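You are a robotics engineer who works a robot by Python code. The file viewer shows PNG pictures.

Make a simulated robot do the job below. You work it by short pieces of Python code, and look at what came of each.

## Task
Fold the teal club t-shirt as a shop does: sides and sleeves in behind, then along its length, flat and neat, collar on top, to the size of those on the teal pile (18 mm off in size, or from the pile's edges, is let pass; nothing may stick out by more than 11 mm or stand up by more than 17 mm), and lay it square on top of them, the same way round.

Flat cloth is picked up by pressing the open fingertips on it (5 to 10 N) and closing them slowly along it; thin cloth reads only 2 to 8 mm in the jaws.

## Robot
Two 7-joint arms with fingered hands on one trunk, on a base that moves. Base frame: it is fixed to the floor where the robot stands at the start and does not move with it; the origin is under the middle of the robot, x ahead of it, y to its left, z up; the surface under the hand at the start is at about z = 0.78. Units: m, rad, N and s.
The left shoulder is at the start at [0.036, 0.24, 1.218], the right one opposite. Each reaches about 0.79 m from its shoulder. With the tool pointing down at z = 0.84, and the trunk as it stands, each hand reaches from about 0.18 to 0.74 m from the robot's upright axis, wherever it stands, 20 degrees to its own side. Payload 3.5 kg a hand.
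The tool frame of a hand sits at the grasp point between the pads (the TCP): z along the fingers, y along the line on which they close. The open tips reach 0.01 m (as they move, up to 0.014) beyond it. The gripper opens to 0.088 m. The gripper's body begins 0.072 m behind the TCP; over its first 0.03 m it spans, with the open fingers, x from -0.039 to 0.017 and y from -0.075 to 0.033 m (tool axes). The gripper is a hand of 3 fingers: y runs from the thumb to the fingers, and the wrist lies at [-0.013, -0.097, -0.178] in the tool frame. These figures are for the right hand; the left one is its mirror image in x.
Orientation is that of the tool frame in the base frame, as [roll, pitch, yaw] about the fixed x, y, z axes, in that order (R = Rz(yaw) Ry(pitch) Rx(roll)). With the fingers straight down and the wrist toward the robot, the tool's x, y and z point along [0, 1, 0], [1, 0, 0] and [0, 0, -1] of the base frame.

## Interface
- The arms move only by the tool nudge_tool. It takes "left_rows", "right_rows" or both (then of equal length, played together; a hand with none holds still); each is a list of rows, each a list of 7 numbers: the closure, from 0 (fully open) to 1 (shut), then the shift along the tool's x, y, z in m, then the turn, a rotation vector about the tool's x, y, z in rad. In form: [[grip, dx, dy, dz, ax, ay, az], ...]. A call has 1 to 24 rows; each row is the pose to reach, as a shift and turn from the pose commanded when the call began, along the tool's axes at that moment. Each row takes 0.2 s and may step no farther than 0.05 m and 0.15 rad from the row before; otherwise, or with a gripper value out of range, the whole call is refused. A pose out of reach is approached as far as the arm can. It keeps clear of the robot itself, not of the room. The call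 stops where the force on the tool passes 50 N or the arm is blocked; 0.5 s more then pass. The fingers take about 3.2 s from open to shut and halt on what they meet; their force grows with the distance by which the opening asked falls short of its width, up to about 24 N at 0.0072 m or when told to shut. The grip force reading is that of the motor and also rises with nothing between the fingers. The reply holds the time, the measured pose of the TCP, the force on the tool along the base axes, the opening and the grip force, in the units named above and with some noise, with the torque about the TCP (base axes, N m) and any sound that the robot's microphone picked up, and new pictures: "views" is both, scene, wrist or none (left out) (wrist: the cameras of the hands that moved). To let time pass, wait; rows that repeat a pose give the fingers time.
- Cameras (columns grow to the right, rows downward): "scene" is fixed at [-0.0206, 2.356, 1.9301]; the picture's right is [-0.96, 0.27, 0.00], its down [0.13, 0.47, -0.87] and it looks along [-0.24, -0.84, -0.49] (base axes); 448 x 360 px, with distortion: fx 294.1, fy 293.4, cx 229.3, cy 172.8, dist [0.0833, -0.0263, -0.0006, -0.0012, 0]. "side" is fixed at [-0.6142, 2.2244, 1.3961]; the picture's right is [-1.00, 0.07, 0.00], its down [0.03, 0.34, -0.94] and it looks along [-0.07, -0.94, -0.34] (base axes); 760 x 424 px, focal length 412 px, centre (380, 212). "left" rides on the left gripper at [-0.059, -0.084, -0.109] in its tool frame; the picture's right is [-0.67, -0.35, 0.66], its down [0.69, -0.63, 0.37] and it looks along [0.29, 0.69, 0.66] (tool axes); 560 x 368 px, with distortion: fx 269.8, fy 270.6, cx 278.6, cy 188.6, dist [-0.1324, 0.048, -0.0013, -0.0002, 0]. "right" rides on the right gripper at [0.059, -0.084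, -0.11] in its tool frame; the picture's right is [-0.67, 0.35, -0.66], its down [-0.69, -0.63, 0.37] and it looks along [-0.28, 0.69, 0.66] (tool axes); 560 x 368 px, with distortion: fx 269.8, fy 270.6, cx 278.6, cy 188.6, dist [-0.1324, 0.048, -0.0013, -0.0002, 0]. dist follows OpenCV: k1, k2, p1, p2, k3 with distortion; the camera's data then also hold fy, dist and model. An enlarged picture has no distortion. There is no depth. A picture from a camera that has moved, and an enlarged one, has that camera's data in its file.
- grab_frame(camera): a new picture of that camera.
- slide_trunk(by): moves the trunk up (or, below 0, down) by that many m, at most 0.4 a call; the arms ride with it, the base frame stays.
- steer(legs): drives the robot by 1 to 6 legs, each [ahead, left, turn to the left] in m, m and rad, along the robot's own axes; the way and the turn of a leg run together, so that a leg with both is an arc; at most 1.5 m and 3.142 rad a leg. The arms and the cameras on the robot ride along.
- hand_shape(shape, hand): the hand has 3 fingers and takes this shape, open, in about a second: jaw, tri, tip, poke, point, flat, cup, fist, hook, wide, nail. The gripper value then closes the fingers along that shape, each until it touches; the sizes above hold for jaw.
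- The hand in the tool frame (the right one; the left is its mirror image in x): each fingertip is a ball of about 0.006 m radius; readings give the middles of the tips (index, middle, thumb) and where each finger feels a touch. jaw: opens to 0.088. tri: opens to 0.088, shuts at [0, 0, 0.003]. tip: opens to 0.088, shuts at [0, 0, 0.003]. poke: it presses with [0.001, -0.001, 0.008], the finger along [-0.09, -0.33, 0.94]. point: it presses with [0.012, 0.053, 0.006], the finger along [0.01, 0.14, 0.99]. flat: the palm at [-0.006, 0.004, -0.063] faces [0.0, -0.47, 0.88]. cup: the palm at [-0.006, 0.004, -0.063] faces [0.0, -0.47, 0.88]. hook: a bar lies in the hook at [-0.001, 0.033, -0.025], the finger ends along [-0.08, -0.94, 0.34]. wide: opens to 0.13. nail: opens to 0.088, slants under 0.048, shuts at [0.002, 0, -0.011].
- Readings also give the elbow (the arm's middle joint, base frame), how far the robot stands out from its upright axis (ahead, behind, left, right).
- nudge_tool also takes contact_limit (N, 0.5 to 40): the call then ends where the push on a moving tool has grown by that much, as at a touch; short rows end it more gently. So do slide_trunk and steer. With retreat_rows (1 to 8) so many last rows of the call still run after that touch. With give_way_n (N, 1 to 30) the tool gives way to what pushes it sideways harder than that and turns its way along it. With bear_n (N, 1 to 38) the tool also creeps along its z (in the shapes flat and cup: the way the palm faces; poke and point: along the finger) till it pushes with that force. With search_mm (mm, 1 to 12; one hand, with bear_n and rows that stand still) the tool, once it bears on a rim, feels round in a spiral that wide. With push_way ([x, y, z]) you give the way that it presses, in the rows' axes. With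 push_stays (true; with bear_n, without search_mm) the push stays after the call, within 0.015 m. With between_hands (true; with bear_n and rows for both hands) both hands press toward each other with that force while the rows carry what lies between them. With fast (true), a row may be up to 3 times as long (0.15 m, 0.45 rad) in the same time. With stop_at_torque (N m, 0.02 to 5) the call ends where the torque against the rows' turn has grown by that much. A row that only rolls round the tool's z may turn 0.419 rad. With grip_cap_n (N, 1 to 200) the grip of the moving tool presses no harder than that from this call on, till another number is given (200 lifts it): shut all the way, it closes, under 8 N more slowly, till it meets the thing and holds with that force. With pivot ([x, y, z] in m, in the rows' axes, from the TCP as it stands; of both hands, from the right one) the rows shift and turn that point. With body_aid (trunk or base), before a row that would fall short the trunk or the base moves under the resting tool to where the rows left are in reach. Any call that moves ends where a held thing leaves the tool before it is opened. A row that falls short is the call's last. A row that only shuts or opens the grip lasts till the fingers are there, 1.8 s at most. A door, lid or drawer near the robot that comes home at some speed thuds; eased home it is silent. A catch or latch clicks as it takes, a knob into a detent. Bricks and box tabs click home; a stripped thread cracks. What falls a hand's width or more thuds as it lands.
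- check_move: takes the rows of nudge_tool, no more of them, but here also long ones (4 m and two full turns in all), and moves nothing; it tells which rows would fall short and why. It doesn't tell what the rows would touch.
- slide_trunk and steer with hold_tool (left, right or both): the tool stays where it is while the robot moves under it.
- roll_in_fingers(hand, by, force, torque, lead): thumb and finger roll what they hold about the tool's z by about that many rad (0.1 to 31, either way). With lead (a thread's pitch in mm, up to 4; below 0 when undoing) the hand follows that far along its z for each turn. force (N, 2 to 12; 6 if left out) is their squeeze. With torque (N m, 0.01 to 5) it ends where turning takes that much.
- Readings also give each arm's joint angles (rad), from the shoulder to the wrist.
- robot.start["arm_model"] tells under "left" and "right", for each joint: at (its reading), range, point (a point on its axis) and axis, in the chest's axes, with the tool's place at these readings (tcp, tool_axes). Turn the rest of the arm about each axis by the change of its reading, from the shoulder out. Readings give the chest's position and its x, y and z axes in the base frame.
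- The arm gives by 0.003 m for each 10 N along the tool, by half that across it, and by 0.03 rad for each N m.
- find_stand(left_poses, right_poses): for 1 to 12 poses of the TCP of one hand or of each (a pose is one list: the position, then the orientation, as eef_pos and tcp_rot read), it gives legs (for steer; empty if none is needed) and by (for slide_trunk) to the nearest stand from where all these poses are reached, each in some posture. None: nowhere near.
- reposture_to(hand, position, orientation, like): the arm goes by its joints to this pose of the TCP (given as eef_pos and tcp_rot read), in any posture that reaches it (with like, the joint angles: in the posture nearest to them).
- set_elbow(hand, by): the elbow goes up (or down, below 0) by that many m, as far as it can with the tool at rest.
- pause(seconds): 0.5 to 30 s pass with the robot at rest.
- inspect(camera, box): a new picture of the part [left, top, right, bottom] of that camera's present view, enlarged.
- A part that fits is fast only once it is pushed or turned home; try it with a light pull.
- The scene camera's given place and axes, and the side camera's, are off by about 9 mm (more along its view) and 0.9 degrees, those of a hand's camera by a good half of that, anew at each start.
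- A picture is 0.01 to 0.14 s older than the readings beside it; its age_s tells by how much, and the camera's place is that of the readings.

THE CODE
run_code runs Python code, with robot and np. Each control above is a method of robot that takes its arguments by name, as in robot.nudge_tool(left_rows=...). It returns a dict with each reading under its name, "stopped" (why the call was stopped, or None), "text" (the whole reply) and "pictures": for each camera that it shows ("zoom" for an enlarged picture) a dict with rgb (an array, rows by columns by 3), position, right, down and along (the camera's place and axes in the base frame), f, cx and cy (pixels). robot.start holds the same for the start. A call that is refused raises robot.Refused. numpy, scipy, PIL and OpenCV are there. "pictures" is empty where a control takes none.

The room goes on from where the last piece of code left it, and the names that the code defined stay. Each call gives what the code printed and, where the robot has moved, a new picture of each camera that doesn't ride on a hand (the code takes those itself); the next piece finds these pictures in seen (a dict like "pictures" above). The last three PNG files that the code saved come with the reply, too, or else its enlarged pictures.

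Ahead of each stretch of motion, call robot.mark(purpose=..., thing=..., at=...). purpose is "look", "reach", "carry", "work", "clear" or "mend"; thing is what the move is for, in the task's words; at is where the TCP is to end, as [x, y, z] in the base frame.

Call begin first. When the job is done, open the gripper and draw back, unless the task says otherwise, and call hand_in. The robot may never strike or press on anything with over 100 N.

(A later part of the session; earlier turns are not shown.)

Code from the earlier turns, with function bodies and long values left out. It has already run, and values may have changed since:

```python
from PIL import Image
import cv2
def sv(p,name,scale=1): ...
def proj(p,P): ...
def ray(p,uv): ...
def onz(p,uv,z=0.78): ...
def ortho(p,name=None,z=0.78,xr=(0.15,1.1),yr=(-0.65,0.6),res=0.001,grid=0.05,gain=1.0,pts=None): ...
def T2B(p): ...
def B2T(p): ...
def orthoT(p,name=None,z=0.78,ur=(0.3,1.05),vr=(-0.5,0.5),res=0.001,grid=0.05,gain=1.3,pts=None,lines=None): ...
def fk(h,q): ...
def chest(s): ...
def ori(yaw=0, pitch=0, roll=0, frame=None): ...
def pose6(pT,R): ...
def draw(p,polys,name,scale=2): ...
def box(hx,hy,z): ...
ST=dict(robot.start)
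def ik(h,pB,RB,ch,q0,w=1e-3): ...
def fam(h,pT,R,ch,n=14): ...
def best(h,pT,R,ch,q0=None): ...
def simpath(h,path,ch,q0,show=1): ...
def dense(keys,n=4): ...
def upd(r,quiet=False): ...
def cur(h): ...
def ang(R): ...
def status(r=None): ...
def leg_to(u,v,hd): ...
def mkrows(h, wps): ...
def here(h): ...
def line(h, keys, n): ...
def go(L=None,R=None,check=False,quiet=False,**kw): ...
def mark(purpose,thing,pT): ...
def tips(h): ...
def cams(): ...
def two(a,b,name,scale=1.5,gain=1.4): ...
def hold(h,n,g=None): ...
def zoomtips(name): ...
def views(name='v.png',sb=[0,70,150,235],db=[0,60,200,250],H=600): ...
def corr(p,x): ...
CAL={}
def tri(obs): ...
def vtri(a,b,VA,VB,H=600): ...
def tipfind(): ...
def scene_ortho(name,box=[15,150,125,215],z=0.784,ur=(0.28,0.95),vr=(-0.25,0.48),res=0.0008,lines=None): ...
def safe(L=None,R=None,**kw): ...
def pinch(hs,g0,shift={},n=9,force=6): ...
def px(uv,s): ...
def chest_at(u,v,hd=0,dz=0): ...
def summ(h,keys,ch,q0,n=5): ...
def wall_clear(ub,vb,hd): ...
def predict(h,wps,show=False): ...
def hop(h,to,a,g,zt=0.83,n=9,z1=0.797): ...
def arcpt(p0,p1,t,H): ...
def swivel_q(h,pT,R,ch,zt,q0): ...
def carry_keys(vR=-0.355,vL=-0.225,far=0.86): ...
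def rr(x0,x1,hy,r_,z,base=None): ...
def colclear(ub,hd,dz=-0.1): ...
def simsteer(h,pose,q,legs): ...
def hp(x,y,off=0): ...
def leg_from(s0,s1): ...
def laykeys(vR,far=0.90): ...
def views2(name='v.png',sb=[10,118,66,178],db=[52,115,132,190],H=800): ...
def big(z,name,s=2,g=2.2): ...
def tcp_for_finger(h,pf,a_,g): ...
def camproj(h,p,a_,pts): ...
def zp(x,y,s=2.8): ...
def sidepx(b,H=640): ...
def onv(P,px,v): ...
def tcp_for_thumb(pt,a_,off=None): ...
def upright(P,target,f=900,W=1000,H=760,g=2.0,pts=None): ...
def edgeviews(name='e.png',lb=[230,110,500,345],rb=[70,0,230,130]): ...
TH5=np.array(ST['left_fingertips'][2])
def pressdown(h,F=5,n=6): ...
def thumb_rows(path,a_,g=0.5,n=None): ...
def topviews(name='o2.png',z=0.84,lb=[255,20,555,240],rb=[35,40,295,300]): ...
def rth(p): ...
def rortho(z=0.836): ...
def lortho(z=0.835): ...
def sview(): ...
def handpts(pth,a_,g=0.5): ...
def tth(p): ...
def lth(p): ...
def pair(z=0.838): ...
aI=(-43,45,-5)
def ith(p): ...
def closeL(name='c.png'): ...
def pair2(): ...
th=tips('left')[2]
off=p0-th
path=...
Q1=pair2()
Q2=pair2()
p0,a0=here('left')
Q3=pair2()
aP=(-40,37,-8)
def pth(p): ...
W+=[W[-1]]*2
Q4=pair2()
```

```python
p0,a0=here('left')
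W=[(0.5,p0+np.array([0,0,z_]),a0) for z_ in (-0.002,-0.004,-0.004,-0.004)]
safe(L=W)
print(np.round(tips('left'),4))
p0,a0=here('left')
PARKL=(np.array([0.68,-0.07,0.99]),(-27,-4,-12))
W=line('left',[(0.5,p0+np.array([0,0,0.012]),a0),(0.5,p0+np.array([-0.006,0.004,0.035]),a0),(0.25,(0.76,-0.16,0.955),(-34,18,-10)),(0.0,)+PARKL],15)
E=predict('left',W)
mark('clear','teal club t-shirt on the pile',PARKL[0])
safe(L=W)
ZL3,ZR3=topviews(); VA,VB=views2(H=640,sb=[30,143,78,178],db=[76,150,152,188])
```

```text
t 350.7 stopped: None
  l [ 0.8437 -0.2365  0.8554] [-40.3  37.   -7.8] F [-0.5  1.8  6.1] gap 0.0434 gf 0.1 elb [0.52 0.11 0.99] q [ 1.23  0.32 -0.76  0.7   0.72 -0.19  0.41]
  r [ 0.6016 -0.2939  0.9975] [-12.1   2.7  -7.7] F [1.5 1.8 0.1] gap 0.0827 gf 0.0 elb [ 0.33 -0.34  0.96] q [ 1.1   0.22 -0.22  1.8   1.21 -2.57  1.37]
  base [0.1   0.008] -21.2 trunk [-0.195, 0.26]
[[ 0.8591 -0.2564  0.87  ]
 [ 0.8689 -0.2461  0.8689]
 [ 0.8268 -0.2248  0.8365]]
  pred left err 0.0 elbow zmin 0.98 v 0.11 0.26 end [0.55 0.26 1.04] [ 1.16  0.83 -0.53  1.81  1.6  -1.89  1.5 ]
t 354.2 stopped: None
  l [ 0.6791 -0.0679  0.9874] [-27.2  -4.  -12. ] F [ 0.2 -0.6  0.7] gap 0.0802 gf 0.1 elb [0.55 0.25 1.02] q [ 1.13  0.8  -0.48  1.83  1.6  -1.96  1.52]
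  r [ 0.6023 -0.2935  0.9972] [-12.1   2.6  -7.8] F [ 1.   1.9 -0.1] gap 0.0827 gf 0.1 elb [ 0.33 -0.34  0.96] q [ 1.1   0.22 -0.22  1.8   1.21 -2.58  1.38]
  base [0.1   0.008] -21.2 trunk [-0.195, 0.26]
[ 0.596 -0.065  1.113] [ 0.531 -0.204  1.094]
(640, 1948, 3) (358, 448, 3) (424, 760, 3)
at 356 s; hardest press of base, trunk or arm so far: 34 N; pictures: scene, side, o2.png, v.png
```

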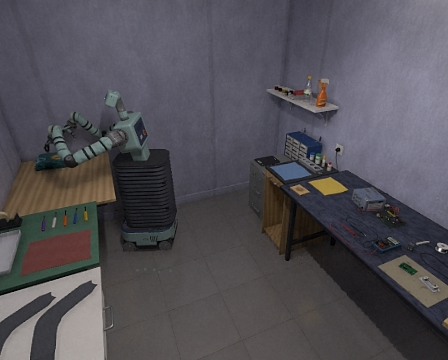

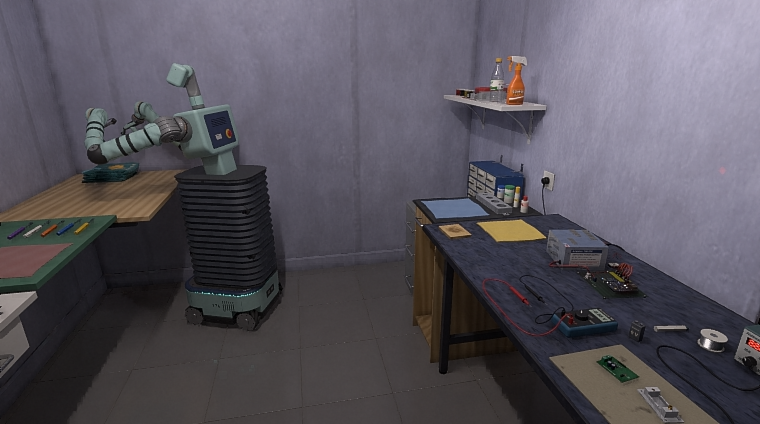

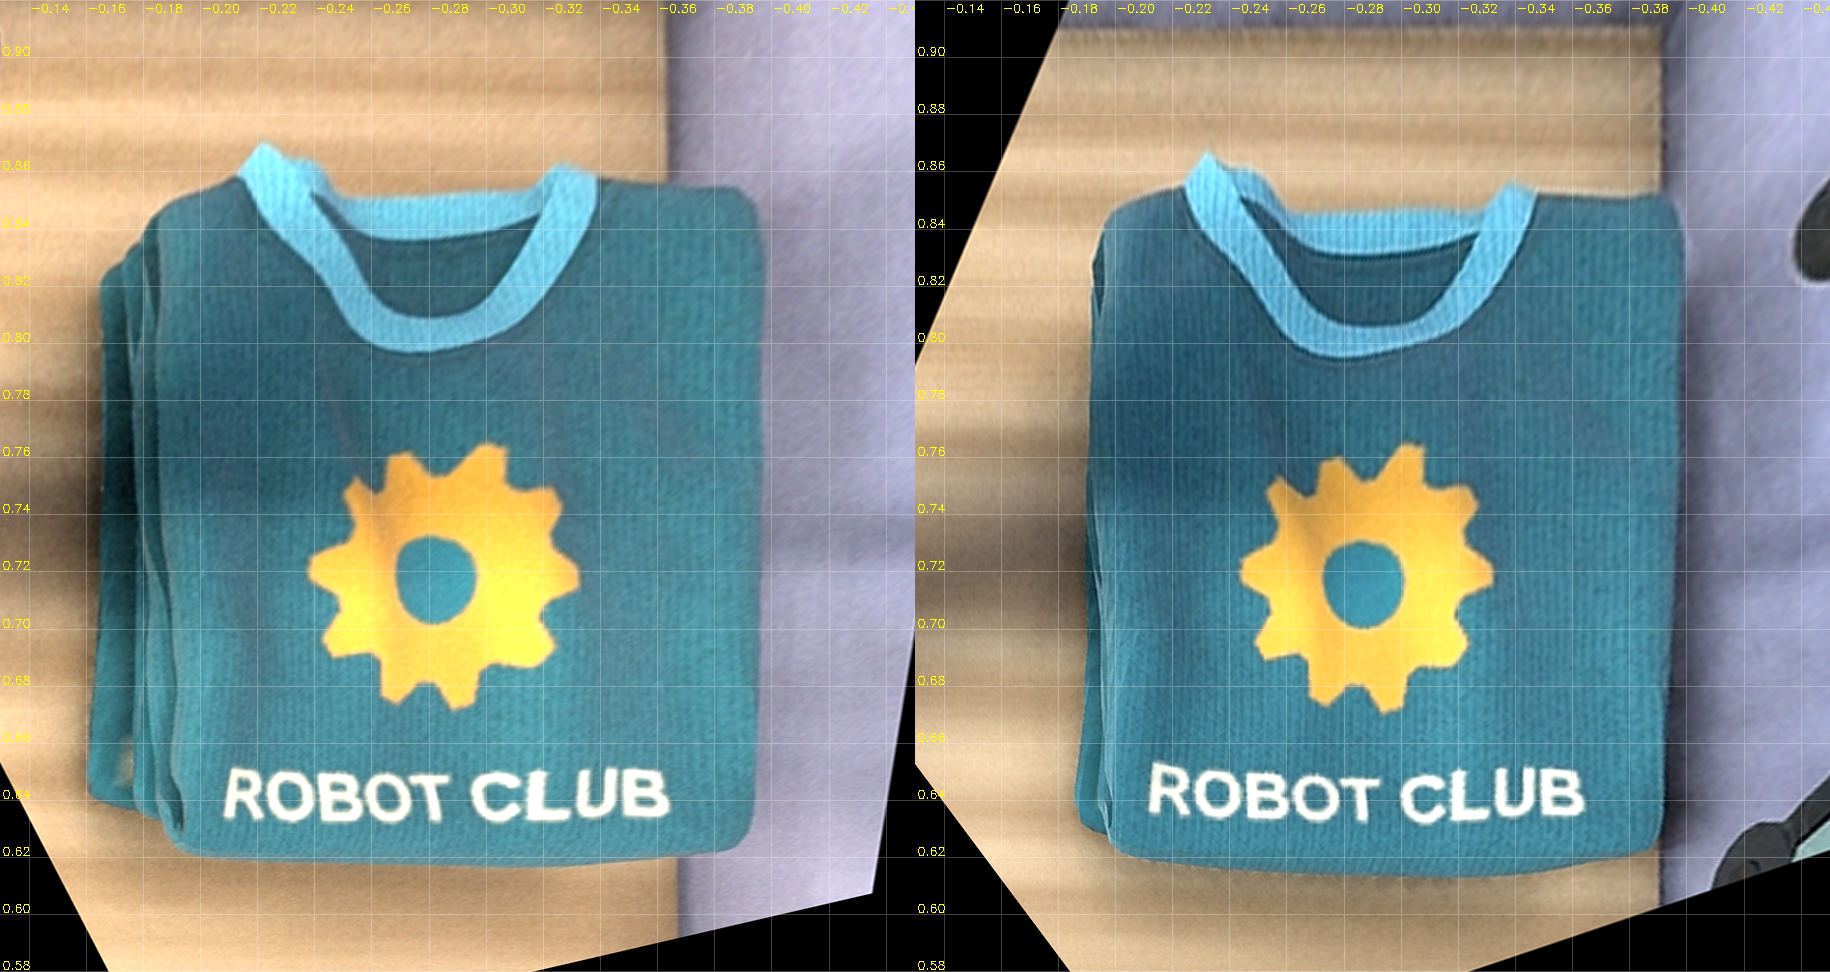

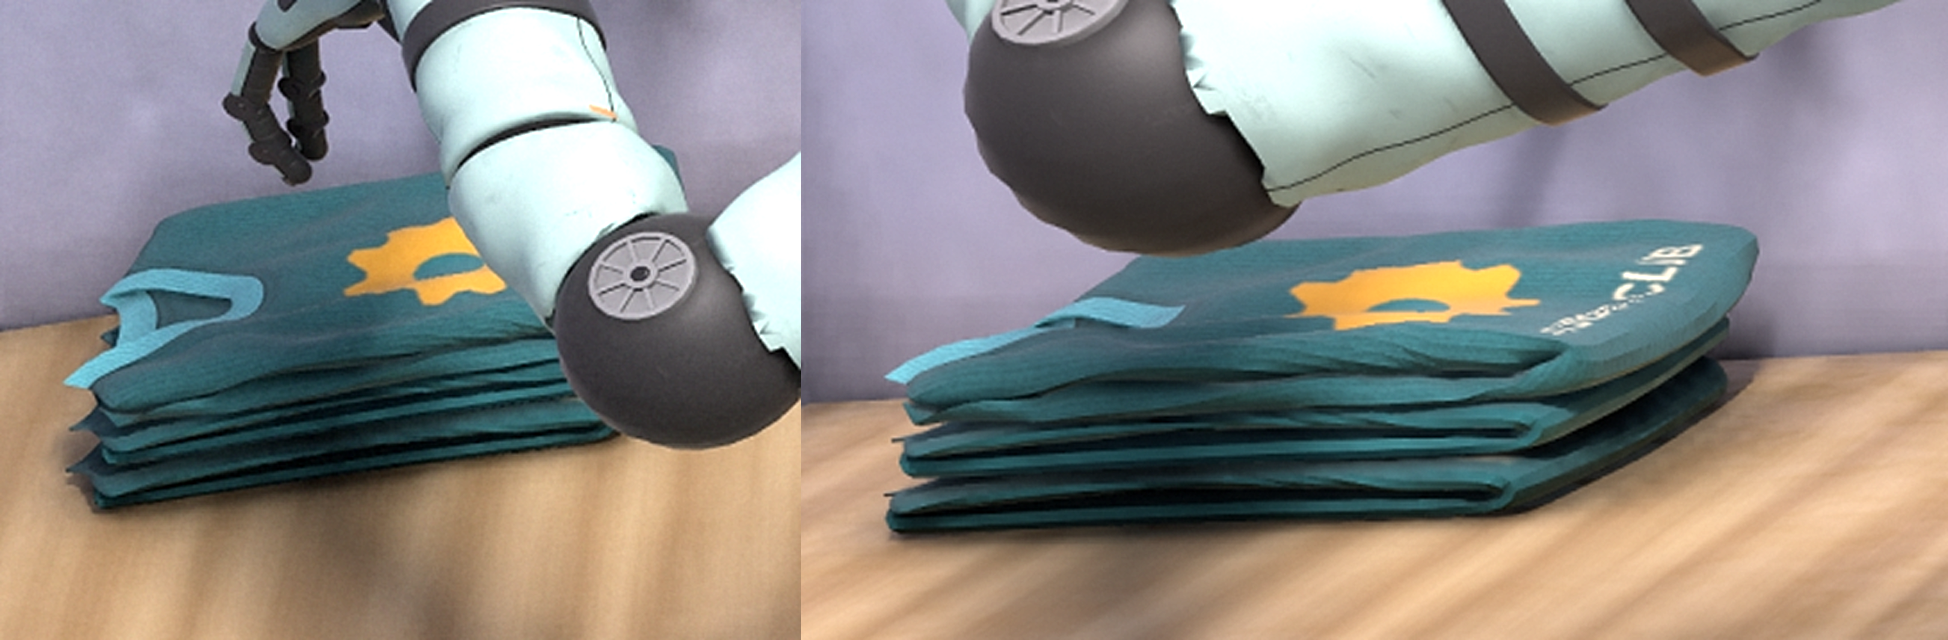

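```python
def avg(cam,box,n=5):
    Ps=[robot.inspect(camera=cam,box=box)['pictures']['zoom'] for i in range(n)]
    P=dict(Ps[-1]); P['rgb']=np.mean([p['rgb'].astype(float) for p in Ps],0).astype(np.uint8); return P
SB=avg('side',[78,158,146,186],3)
def vortho(P,v0,ur=(0.59,0.91),zr=(0.77,0.89),res=0.00017,gain=2.2):
    us=np.arange(ur[1],ur[0],-res); zs=np.arange(zr[1],zr[0],-res)
    U,Z=np.meshgrid(us,zs); X=np.stack([U,np.full_like(U,v0),Z],-1).reshape(-1,3)
    c7,s7=np.cos(np.radians(7)),np.sin(np.radians(7))
    Rm=np.array([T2B(e) for e in np.eye(3)]); Xb=X@Rm
    d=Xb-P['position']; x=d@P['right']; y=d@P['down']; w=d@P['along']
    mx=(P['cx']+P['f']*x/w).reshape(U.shape).astype(np.float32); my=(P['cy']+P.get('fy',P['f'])*y/w).reshape(U.shape).astype(np.float32)
    im=np.clip(cv2.remap(P['rgb'],mx,my,cv2.INTER_CUBIC)*gain,0,255).astype(np.uint8).copy()
    for z in np.arange(0.78,zr[1],0.01):
        yy=int((zr[1]-z)/res); im[yy,::4]=(255,255,0); cv2.putText(im,'%.2f'%z,(0,yy-2),0,0.45,(255,255,0),1)
    for u in np.arange(0.60,ur[1],0.02):
        xx=int((ur[1]-u)/res); im[::4,xx]=(255,255,0); cv2.putText(im,'%.2f'%u,(xx+2,14),0,0.45,(255,255,0),1)
    return im
SBc=corr(SB,CAL['side'])
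Image.fromarray(vortho(SBc,-0.192)).save('a.png'); Image.fromarray(vortho(SBc,-0.378)).save('b.png')
print(B2T(SBc['position']))
```

```text
[-0.34558969  2.30584573  1.40420303]
at 358 s; hardest press of base, trunk or arm so far: 34 N; pictures: a.png, b.png
```

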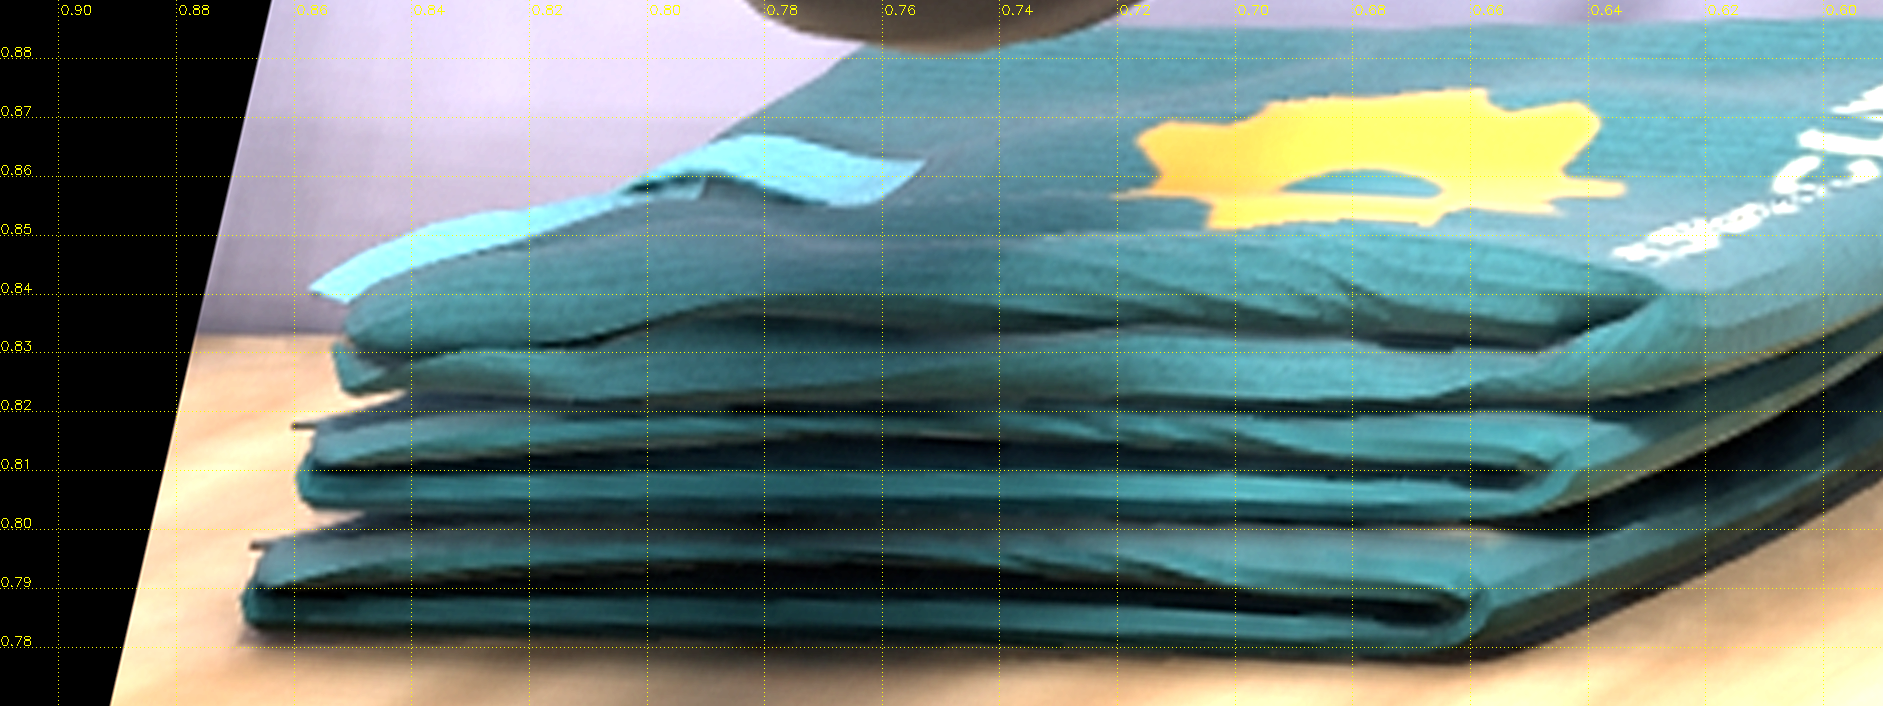

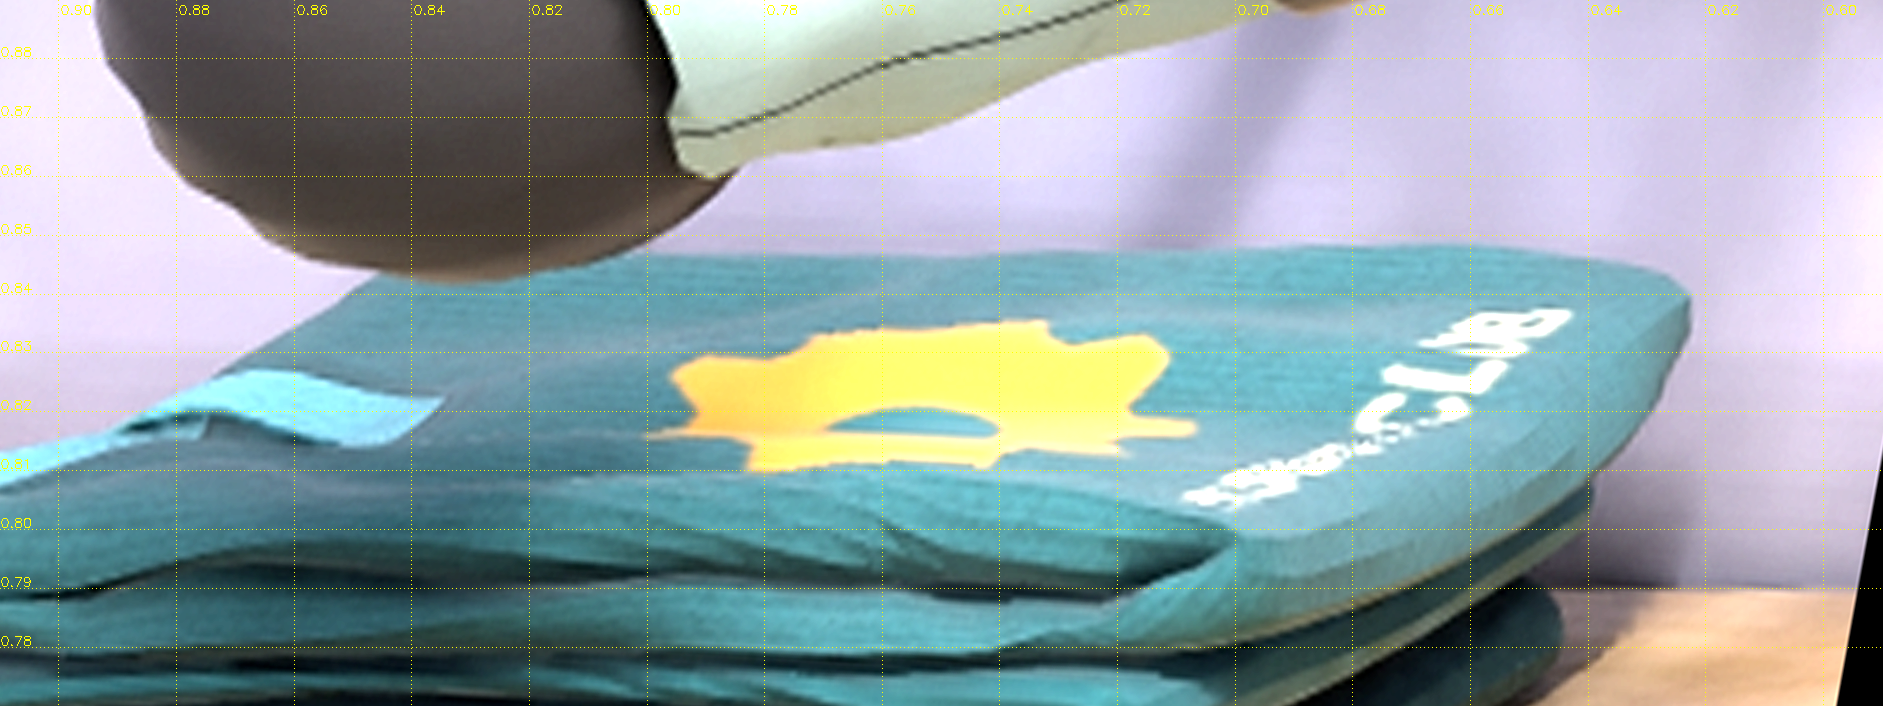

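```python
for tg,a_ in [((0.62,-0.355,1.08),(0,8,0)),((0.64,-0.36,1.10),(0,12,0)),((0.64,-0.35,1.12),(0,15,3)),((0.66,-0.36,1.10),(-2,15,0)),((0.66,-0.36,1.14),(-2,18,0))]:
    W=line('right',[(0,tg,a_)],10); E=predict('right',W)
    R_=ori(*a_); cam=np.array(tg)+B2T(R_@np.array([0.059,-0.084,-0.11])); wr=np.array(tg)+B2T(R_@np.array([-0.013,-0.097,-0.178]))
    print(tg,a_,'cam',cam.round(3),'wrist',wr.round(3),'angle',np.degrees(np.arctan((cam[1]+0.398)/(cam[2]-0.835))).round(1))
```

```text
pred right err 0.0 elbow zmin 0.96 v -0.38 -0.35 end [ 0.34 -0.38  1.01] [ 1.23  0.37  0.02  1.65  1.38 -2.34  0.98]
(0.62, -0.355, 1.08) (0, 8, 0) cam [ 0.522 -0.296  1.177] wrist [ 0.499 -0.368  1.243] angle 16.6
  pred right err 0.0 elbow zmin 0.96 v -0.39 -0.35 end [ 0.34 -0.39  1.02] [ 1.28  0.39  0.01  1.59  1.3  -2.19  0.87]
(0.64, -0.36, 1.1) (0, 12, 0) cam [ 0.535 -0.301  1.19 ] wrist [ 0.508 -0.373  1.254] angle 15.3
  pred right err 0.0 elbow zmin 0.96 v -0.38 -0.35 end [ 0.35 -0.38  1.02] [ 1.3   0.38  0.04  1.61  1.31 -2.18  0.89]
(0.64, -0.35, 1.12) (0, 15, 3) cam [ 0.53  -0.297  1.207] wrist [ 0.5   -0.372  1.266] angle 15.2
  pred right err 0.0 elbow zmin 0.96 v -0.39 -0.35 end [ 0.34 -0.39  1.02] [ 1.28  0.41 -0.04  1.55  1.19 -2.03  0.83]
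(0.66, -0.36, 1.1) (-2, 15, 0) cam [ 0.553 -0.297  1.185] wrist [ 0.52  -0.368  1.247] angle 16.1
  pred right err 0.0 elbow zmin 0.96 v -0.39 -0.35 end [ 0.35 -0.39  1.04] [ 1.35  0.41 -0.01  1.54  1.2  -2.06  0.83]
(0.66, -0.36, 1.14) (-2, 18, 0) cam [ 0.548 -0.297  1.219] wrist [ 0.512 -0.368  1.279] angle 14.7
at 358 s; hardest press of base, trunk or arm so far: 34 N; pictures: none, as the robot has not moved
```

```python
p0,a0=here('right')
mark('clear','teal club t-shirt on the pile',p0+np.array([0,0,0.24]))
upd(robot.slide_trunk(by=0.24))
def boxfor(h,pts,m=8):
    p,a_=here(h); c,px=camproj(h,p,a_,pts); px=np.array(px); lo=px.min(0)-m; hi=px.max(0)+m
    return [int(max(lo[0],0)),int(max(lo[1],0)),int(min(hi[0],560)),int(min(hi[1],368))]
C4=[(u_,v_,0.83) for u_ in(0.60,0.89) for v_ in(-0.18,-0.42)]
bl,br=boxfor('left',C4),boxfor('right',C4); print(bl,br)
ZL4,ZR4=topviews(lb=bl,rb=br)
```

```text
t 361.1 stopped: None
  l [ 0.679  -0.0684  1.2263] [-27.3  -4.  -12.1] F [-2.  -1.2 -0.6] gap 0.08 gf 0.2 elb [0.51 0.27 1.33] q [ 1.18  0.84 -0.83  1.57  1.58 -1.56  1.31]
  r [ 0.6026 -0.294   1.2361] [-12.    2.7  -8. ] F [1.  0.1 0.1] gap 0.0827 gf 0.1 elb [ 0.29 -0.28  1.21] q [ 0.97  0.04 -0.08  1.55  0.78 -2.24  0.93]
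  base [0.1   0.008] -21.2 trunk [-0.435, 0.02]
[316, 118, 524, 283] [0, 112, 209, 326]
[ 0.596 -0.065  1.352] [ 0.531 -0.204  1.332]
at 361 s; hardest press of base, trunk or arm so far: 34 N; pictures: scene, side, o2.png
```

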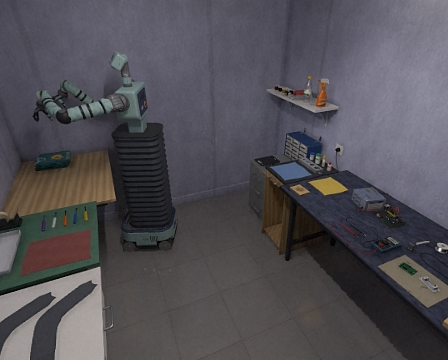

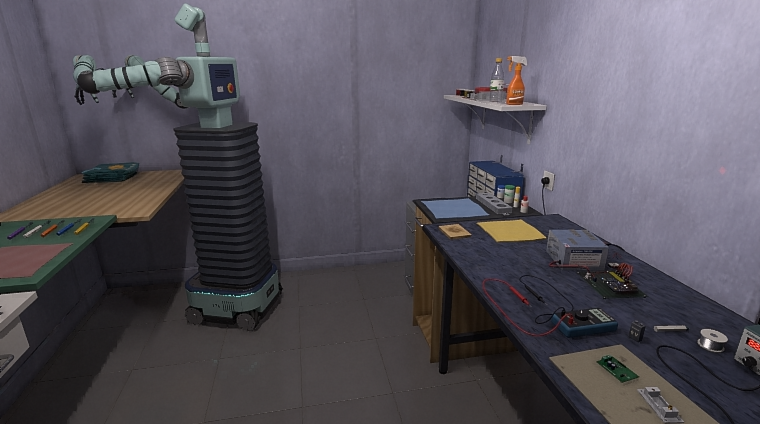

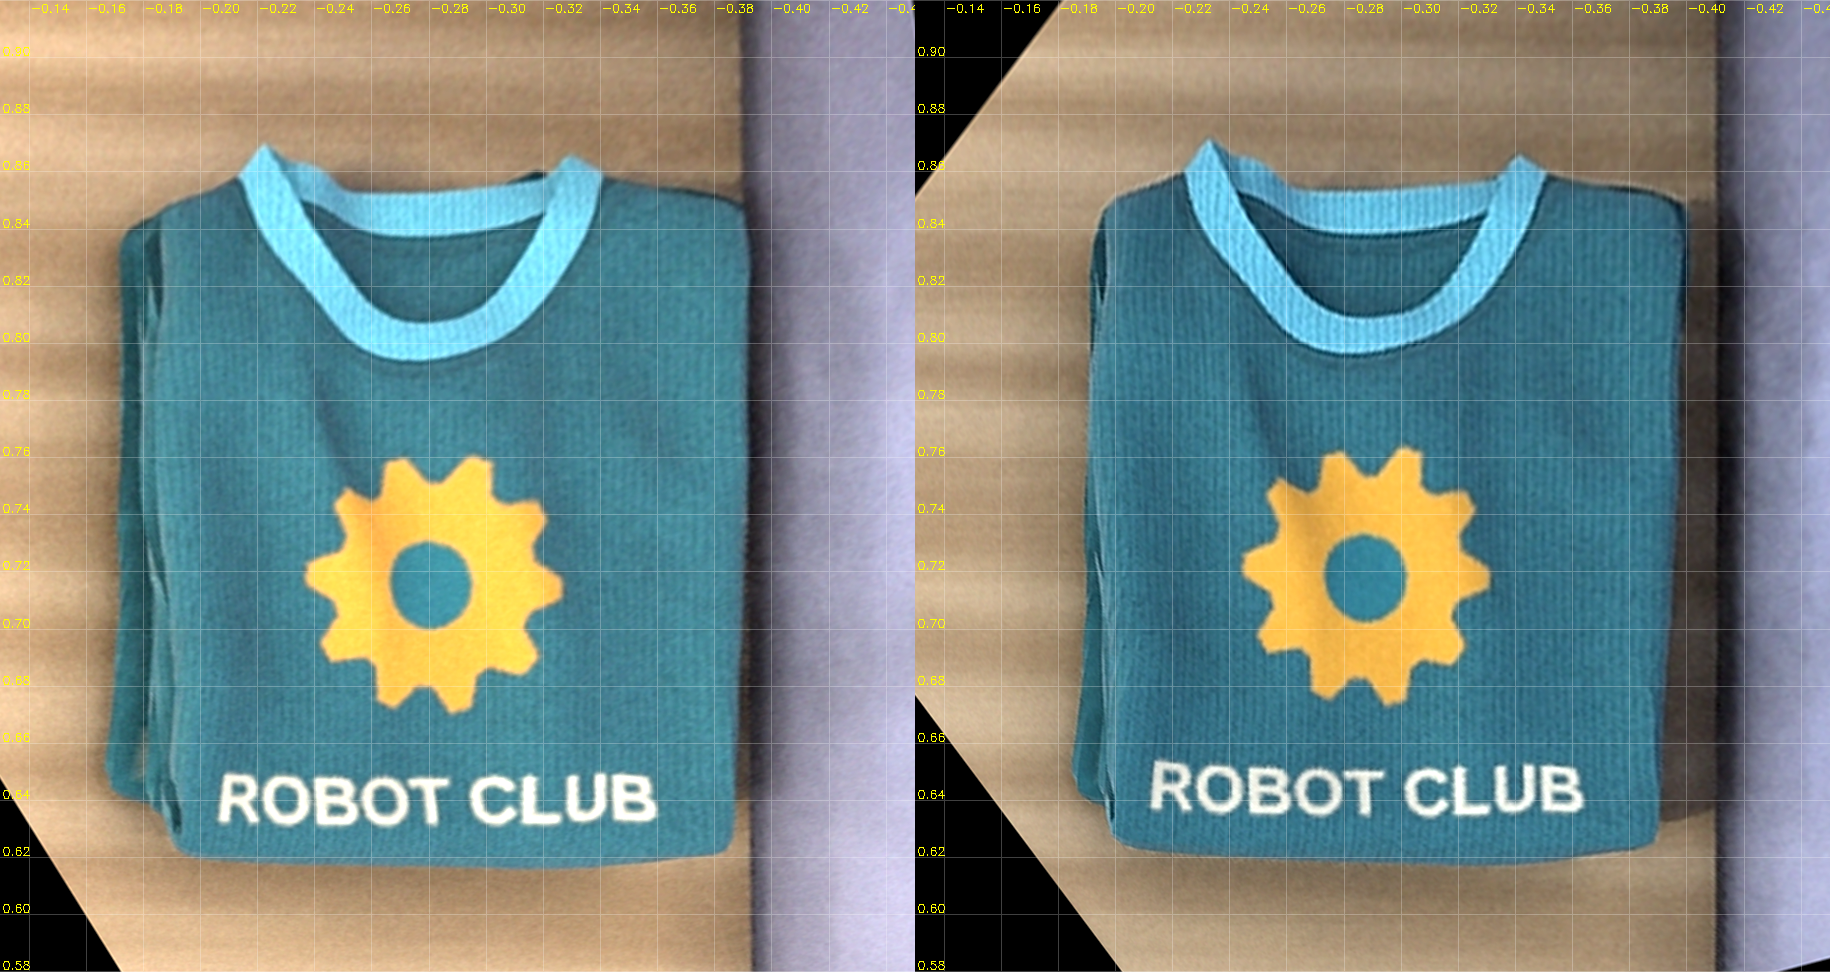

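```python
C=[(u_,v_,0.83) for u_ in(0.74,0.89) for v_ in(-0.33,-0.44)]
bl,br=boxfor('left',C,4),boxfor('right',C,4); print(bl,br)
A=avg('left',bl,5); B=avg('right',br,5)
a=orthoT(A,None,z=0.826,ur=(0.74,0.89),vr=(-0.44,-0.32),res=0.00015,grid=0.01,gain=2.6)
b=orthoT(B,None,z=0.826,ur=(0.74,0.89),vr=(-0.44,-0.32),res=0.00015,grid=0.01,gain=2.6)
Image.fromarray(np.concatenate([a,b],1)).save('a.png')
VA,VB=views2(H=640,sb=[30,143,78,178],db=[76,150,152,188])
```

```text
[352, 116, 445, 179] [133, 163, 212, 256]
(640, 1948, 3) (358, 448, 3) (424, 760, 3)
at 365 s; hardest press of base, trunk or arm so far: 34 N; pictures: a.png, v.png
```

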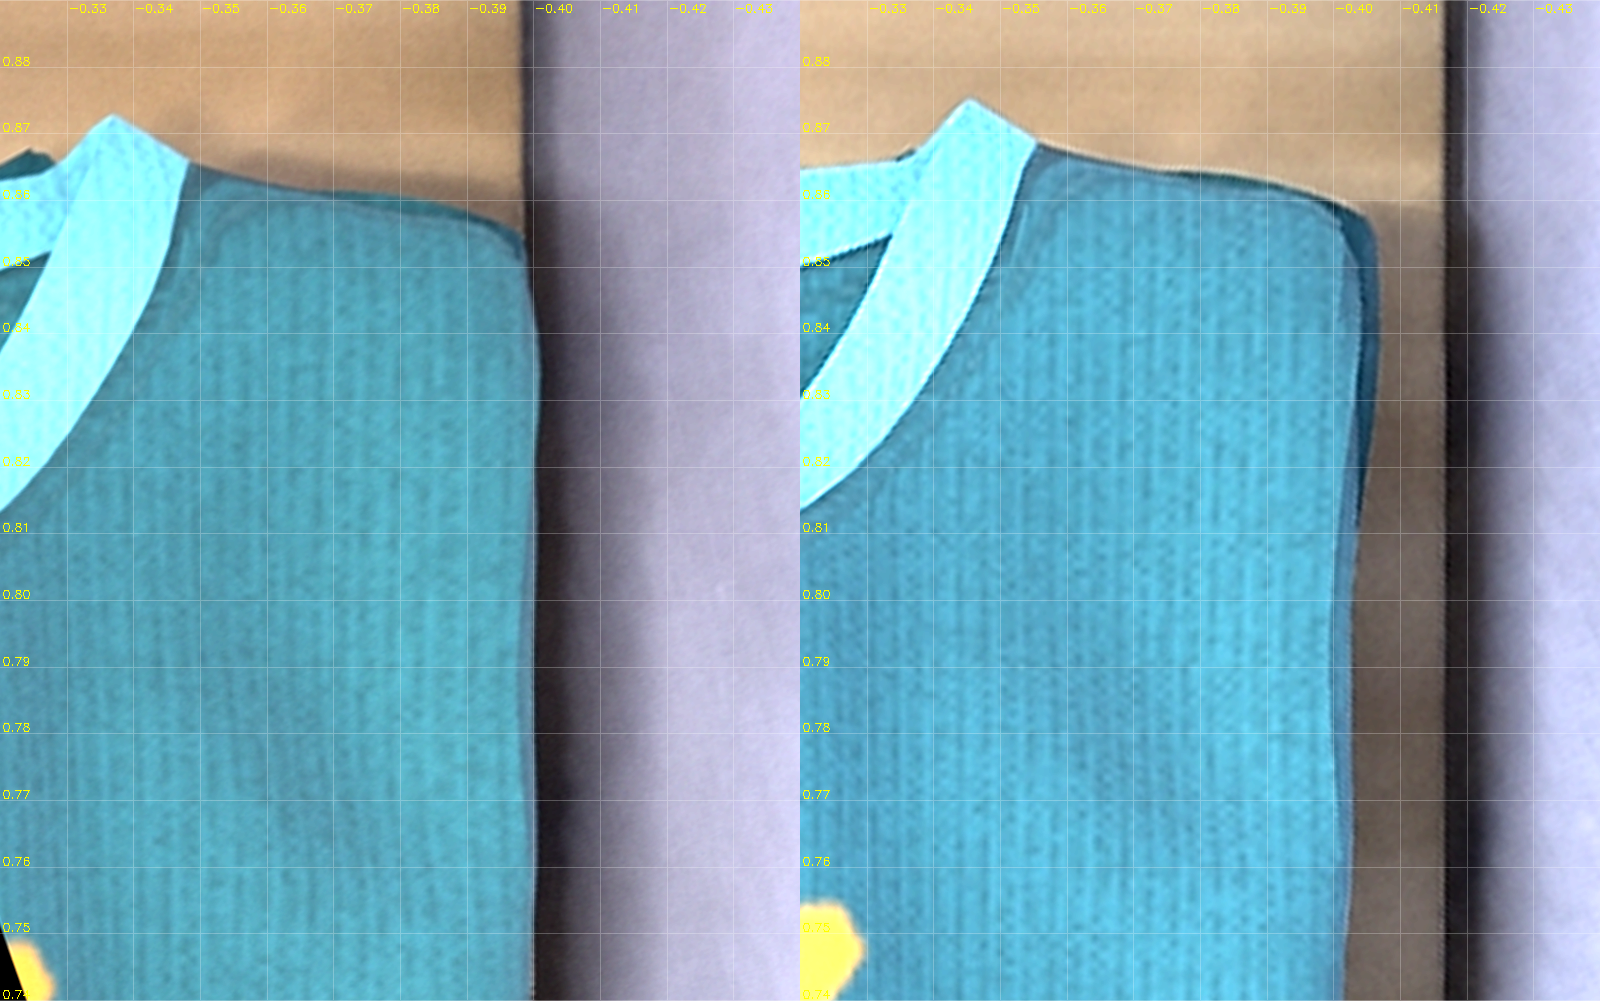

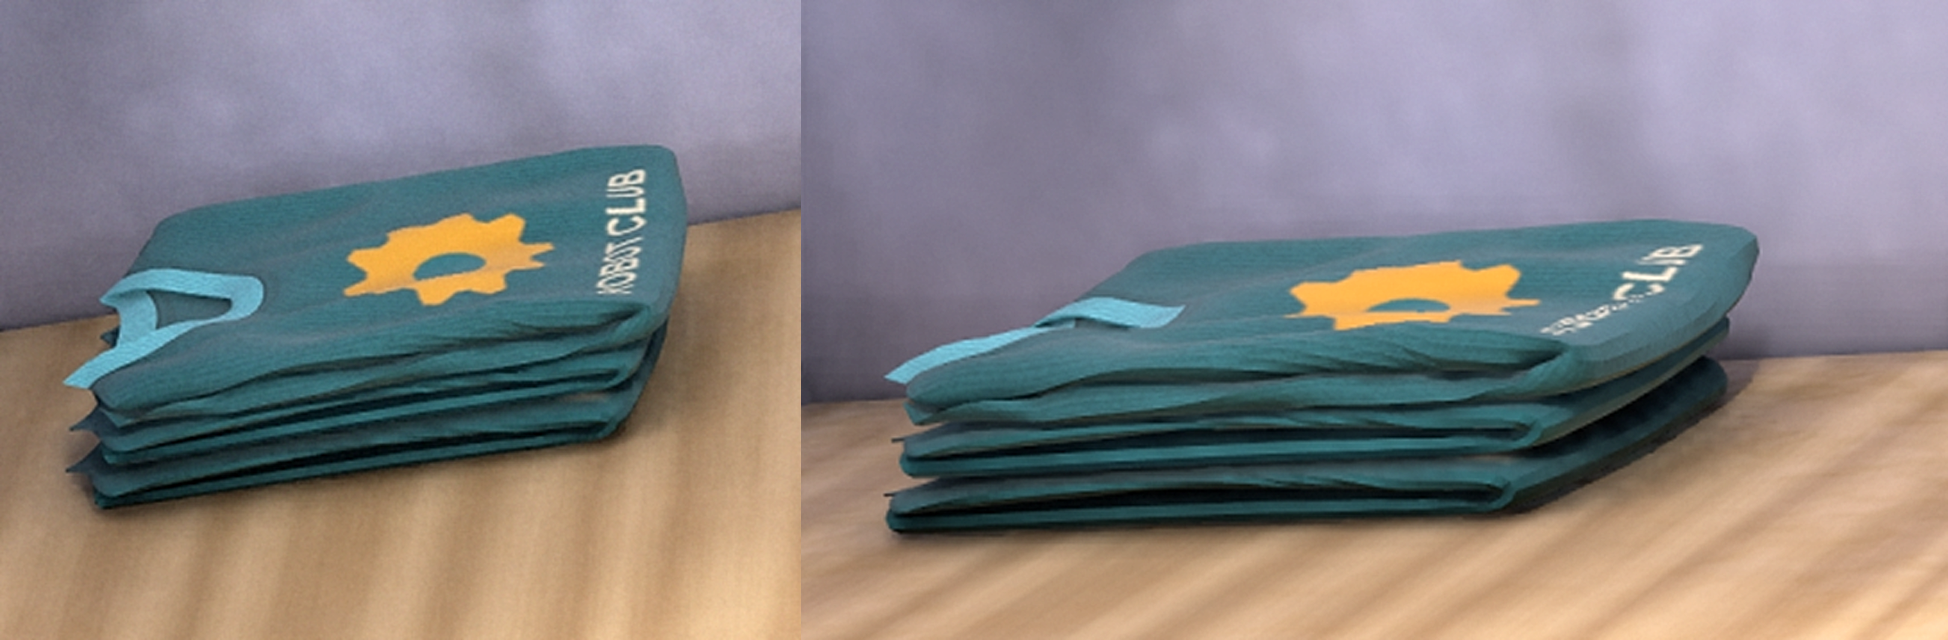

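```python
q_now=np.array(ST['right_joint angles'])
def handpts(pth,a_,g=0.5):
    R_=ori(*a_); off=np.array([0,-(0.007+0.0435*(1-g)),0.003]); tcp=tcp_for_thumb(pth,a_,off); yy=0.006+0.0435*(1-g)
    P={'thumb':(off,0.007),'thknuck':((0,off[1]-0.011,-0.03),0.011),'thbase':((0,-0.035,-0.06),0.018),
       'index':((0.005,yy,0.004),0.007),'middle':((-0.009,yy,0.004),0.007),'midknuck':((-0.013,yy+0.012,-0.025),0.010),'midbase':((-0.014,0.03,-0.06),0.011),
       'body1':((-0.039,0.033,-0.072),0),'body2':((-0.039,-0.075,-0.072),0),'body3':((0.017,-0.075,-0.072),0),'cam':((0.059,-0.084,-0.11),0.025),'wrist':((-0.013,-0.097,-0.178),0.045)}
    return tcp,{k:(tcp+B2T(R_@np.array(o)),r) for k,(o,r) in P.items()}
for a_ in [(3,18,-25),(5,15,-27),(6,12,-28),(8,12,-30),(3,22,-24),(0,15,-25)]:
    tcp,o=handpts((0.842,-0.415,0.828),a_)
    print(a_,tcp.round(3),'wall:',{k:float(round(p[1]-r+0.436,3)) for k,(p,r) in o.items() if p[1]-r+0.436<0.03},'low:',{k:float(round(p[2]-r,3)) for k,(p,r) in o.items() if p[2]-r<0.87},'wrist',o['wrist'][0].round(3))
    for (bu,bv,hd,dz) in [(0.11,0.01,5,-0.10),(0.105,0.02,12,-0.10),(0.10,0.04,18,-0.10)]:
        ch=chest_at(bu,bv,hd,dz)
        st=[(np.array([0.72,-0.20,1.0]),(10,5,-8)),(tcp+np.array([-0.02,0.06,0.09]),a_),(tcp+np.array([0,0,0.04]),a_),(tcp,a_)]
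        rows=simpath('right',[(st[0][0],ori(*st[0][1]))]+dense(st,4),ch,q_now,0)
        E=np.array([r[2] for r in rows])
        print('    ',(bu,bv,hd),'col',round(colclear(bu,hd,dz),3),'err',round(rows[-1][1],3),'q',rows[-1][0].round(2),'elb',rows[-1][2].round(2),'min v',E[:,1].min().round(2))
```

```text
(3, 18, -25) [ 0.868 -0.412  0.839] wall: {'thumb': 0.014, 'thknuck': 0.023, 'thbase': 0.028, 'index': 0.021, 'middle': 0.008, 'midknuck': 0.014, 'midbase': 0.026, 'body1': 0.019, 'body2': 0.014} low: {'thumb': 0.821, 'thknuck': 0.842, 'thbase': 0.862, 'index': 0.836, 'middle': 0.841, 'midknuck': 0.869, 'cam': 0.86} wrist [ 0.721 -0.357  0.968]
     (0.11, 0.01, 5) col 0.017 err 0.0 q [ 0.89  0.65 -0.07  0.94  0.35 -0.86  0.3 ] elb [ 0.43 -0.35  0.96] min v -0.35
     (0.105, 0.02, 12) col 0.016 err 0.0 q [ 0.72  0.72  0.15  1.06  0.39 -0.9   0.22] elb [ 0.44 -0.34  0.94] min v -0.34
     (0.1, 0.04, 18) col 0.017 err 0.0 q [ 0.6   0.76  0.38  1.08  0.44 -0.9   0.08] elb [ 0.44 -0.31  0.93] min v -0.31
(5, 15, -27) [ 0.869 -0.411  0.838] wall: {'thumb': 0.014, 'thknuck': 0.023, 'thbase': 0.03, 'index': 0.023, 'middle': 0.01, 'midknuck': 0.017, 'midbase': 0.03, 'body1': 0.024, 'body2': 0.015} low: {'thumb': 0.821, 'thknuck': 0.843, 'thbase': 0.863, 'index': 0.833, 'middle': 0.839, 'midknuck': 0.866, 'cam': 0.86} wrist [ 0.727 -0.354  0.972]
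     (0.11, 0.01, 5) col 0.017 err 0.0 q [ 0.92  0.65 -0.09  0.91  0.38 -0.89  0.25] elb [ 0.44 -0.34  0.96] min v -0.35
     (0.105, 0.02, 12) col 0.016 err 0.0 q [ 0.75  0.73  0.12  1.03  0.42 -0.94  0.18] elb [ 0.44 -0.33  0.95] min v -0.34
     (0.1, 0.04, 18) col 0.017 err 0.0 q [ 0.62  0.77  0.35  1.06  0.46 -0.94  0.04] elb [ 0.45 -0.31  0.94] min v -0.31
(6, 12, -28) [ 0.869 -0.411  0.837] wall: {'thumb': 0.014, 'thknuck': 0.024, 'index': 0.024, 'middle': 0.011, 'midknuck': 0.019, 'body1': 0.026, 'body2': 0.015} low: {'thumb': 0.821, 'thknuck': 0.843, 'thbase': 0.863, 'index': 0.83, 'middle': 0.836, 'midknuck': 0.862, 'cam': 0.862} wrist [ 0.734 -0.352  0.976]
     (0.11, 0.01, 5) col 0.017 err 0.0 q [ 0.95  0.65 -0.1   0.87  0.41 -0.92  0.2 ] elb [ 0.45 -0.34  0.97] min v -0.35
     (0.105, 0.02, 12) col 0.016 err 0.0 q [ 0.78  0.74  0.11  0.99  0.45 -0.98  0.14] elb [ 0.45 -0.33  0.95] min v -0.34
     (0.1, 0.04, 18) col 0.017 err 0.0 q [ 0.65  0.79  0.33  1.03  0.49 -0.98  0.02] elb [ 0.45 -0.31  0.94] min v -0.31
(8, 12, -30) [ 0.869 -0.41   0.837] wall: {'thumb': 0.014, 'thknuck': 0.024, 'index': 0.026, 'middle': 0.013, 'midknuck': 0.022, 'body2': 0.016} low: {'thumb': 0.821, 'thknuck': 0.843, 'thbase': 0.862, 'index': 0.829, 'middle': 0.836, 'midknuck': 0.862, 'cam': 0.858} wrist [ 0.731 -0.351  0.973]
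     (0.11, 0.01, 5) col 0.017 err 0.0 q [ 0.94  0.66 -0.12  0.89  0.4  -0.91  0.18] elb [ 0.44 -0.34  0.97] min v -0.35
     (0.105, 0.02, 12) col 0.016 err 0.0 q [ 0.77  0.74  0.09  1.01  0.44 -0.96  0.12] elb [ 0.45 -0.33  0.95] min v -0.34
     (0.1, 0.04, 18) col 0.017 err 0.0 q [ 0.63  0.79  0.32  1.04  0.48 -0.96 -0.01] elb [ 0.45 -0.31  0.94] min v -0.31
(3, 22, -24) [ 0.868 -0.412  0.841] wall: {'thumb': 0.014, 'thknuck': 0.022, 'thbase': 0.027, 'index': 0.021, 'middle': 0.008, 'midknuck': 0.013, 'midbase': 0.024, 'body1': 0.017, 'body2': 0.012} low: {'thumb': 0.821, 'thknuck': 0.841, 'thbase': 0.861, 'index': 0.839, 'middle': 0.845, 'body3': 0.868, 'cam': 0.856} wrist [ 0.712 -0.36   0.961]
     (0.11, 0.01, 5) col 0.017 err 0.0 q [ 0.84  0.65 -0.04  0.99  0.31 -0.8   0.32] elb [ 0.43 -0.35  0.95] min v -0.36
     (0.105, 0.02, 12) col 0.016 err 0.0 q [ 0.68  0.7   0.18  1.1   0.36 -0.83  0.23] elb [ 0.43 -0.34  0.93] min v -0.34
     (0.1, 0.04, 18) col 0.017 err 0.0 q [ 0.56  0.73  0.42  1.12  0.43 -0.83  0.06] elb [ 0.43 -0.31  0.92] min v -0.31
(0, 15, -25) [ 0.869 -0.414  0.838] wall: {'thumb': 0.014, 'thknuck': 0.024, 'thbase': 0.03, 'index': 0.018, 'middle': 0.005, 'midknuck': 0.011, 'midbase': 0.024, 'body1': 0.017, 'body2': 0.017} low: {'thumb': 0.821, 'thknuck': 0.843, 'thbase': 0.864, 'index': 0.833, 'middle': 0.838, 'midknuck': 0.866, 'cam': 0.864} wrist [ 0.732 -0.35   0.974]
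     (0.11, 0.01, 5) col 0.017 err 0.0 q [ 0.94  0.65 -0.1   0.88  0.34 -0.93  0.37] elb [ 0.45 -0.34  0.97] min v -0.35
     (0.105, 0.02, 12) col 0.016 err 0.0 q [ 0.77  0.73  0.11  1.01  0.38 -0.98  0.3 ] elb [ 0.45 -0.33  0.95] min v -0.34
     (0.1, 0.04, 18) col 0.017 err 0.0 q [ 0.64  0.78  0.33  1.04  0.42 -0.97  0.17] elb [ 0.45 -0.31  0.94] min v -0.31
at 365 s; hardest press of base, trunk or arm so far: 34 N; pictures: none, as the robot has not moved
```

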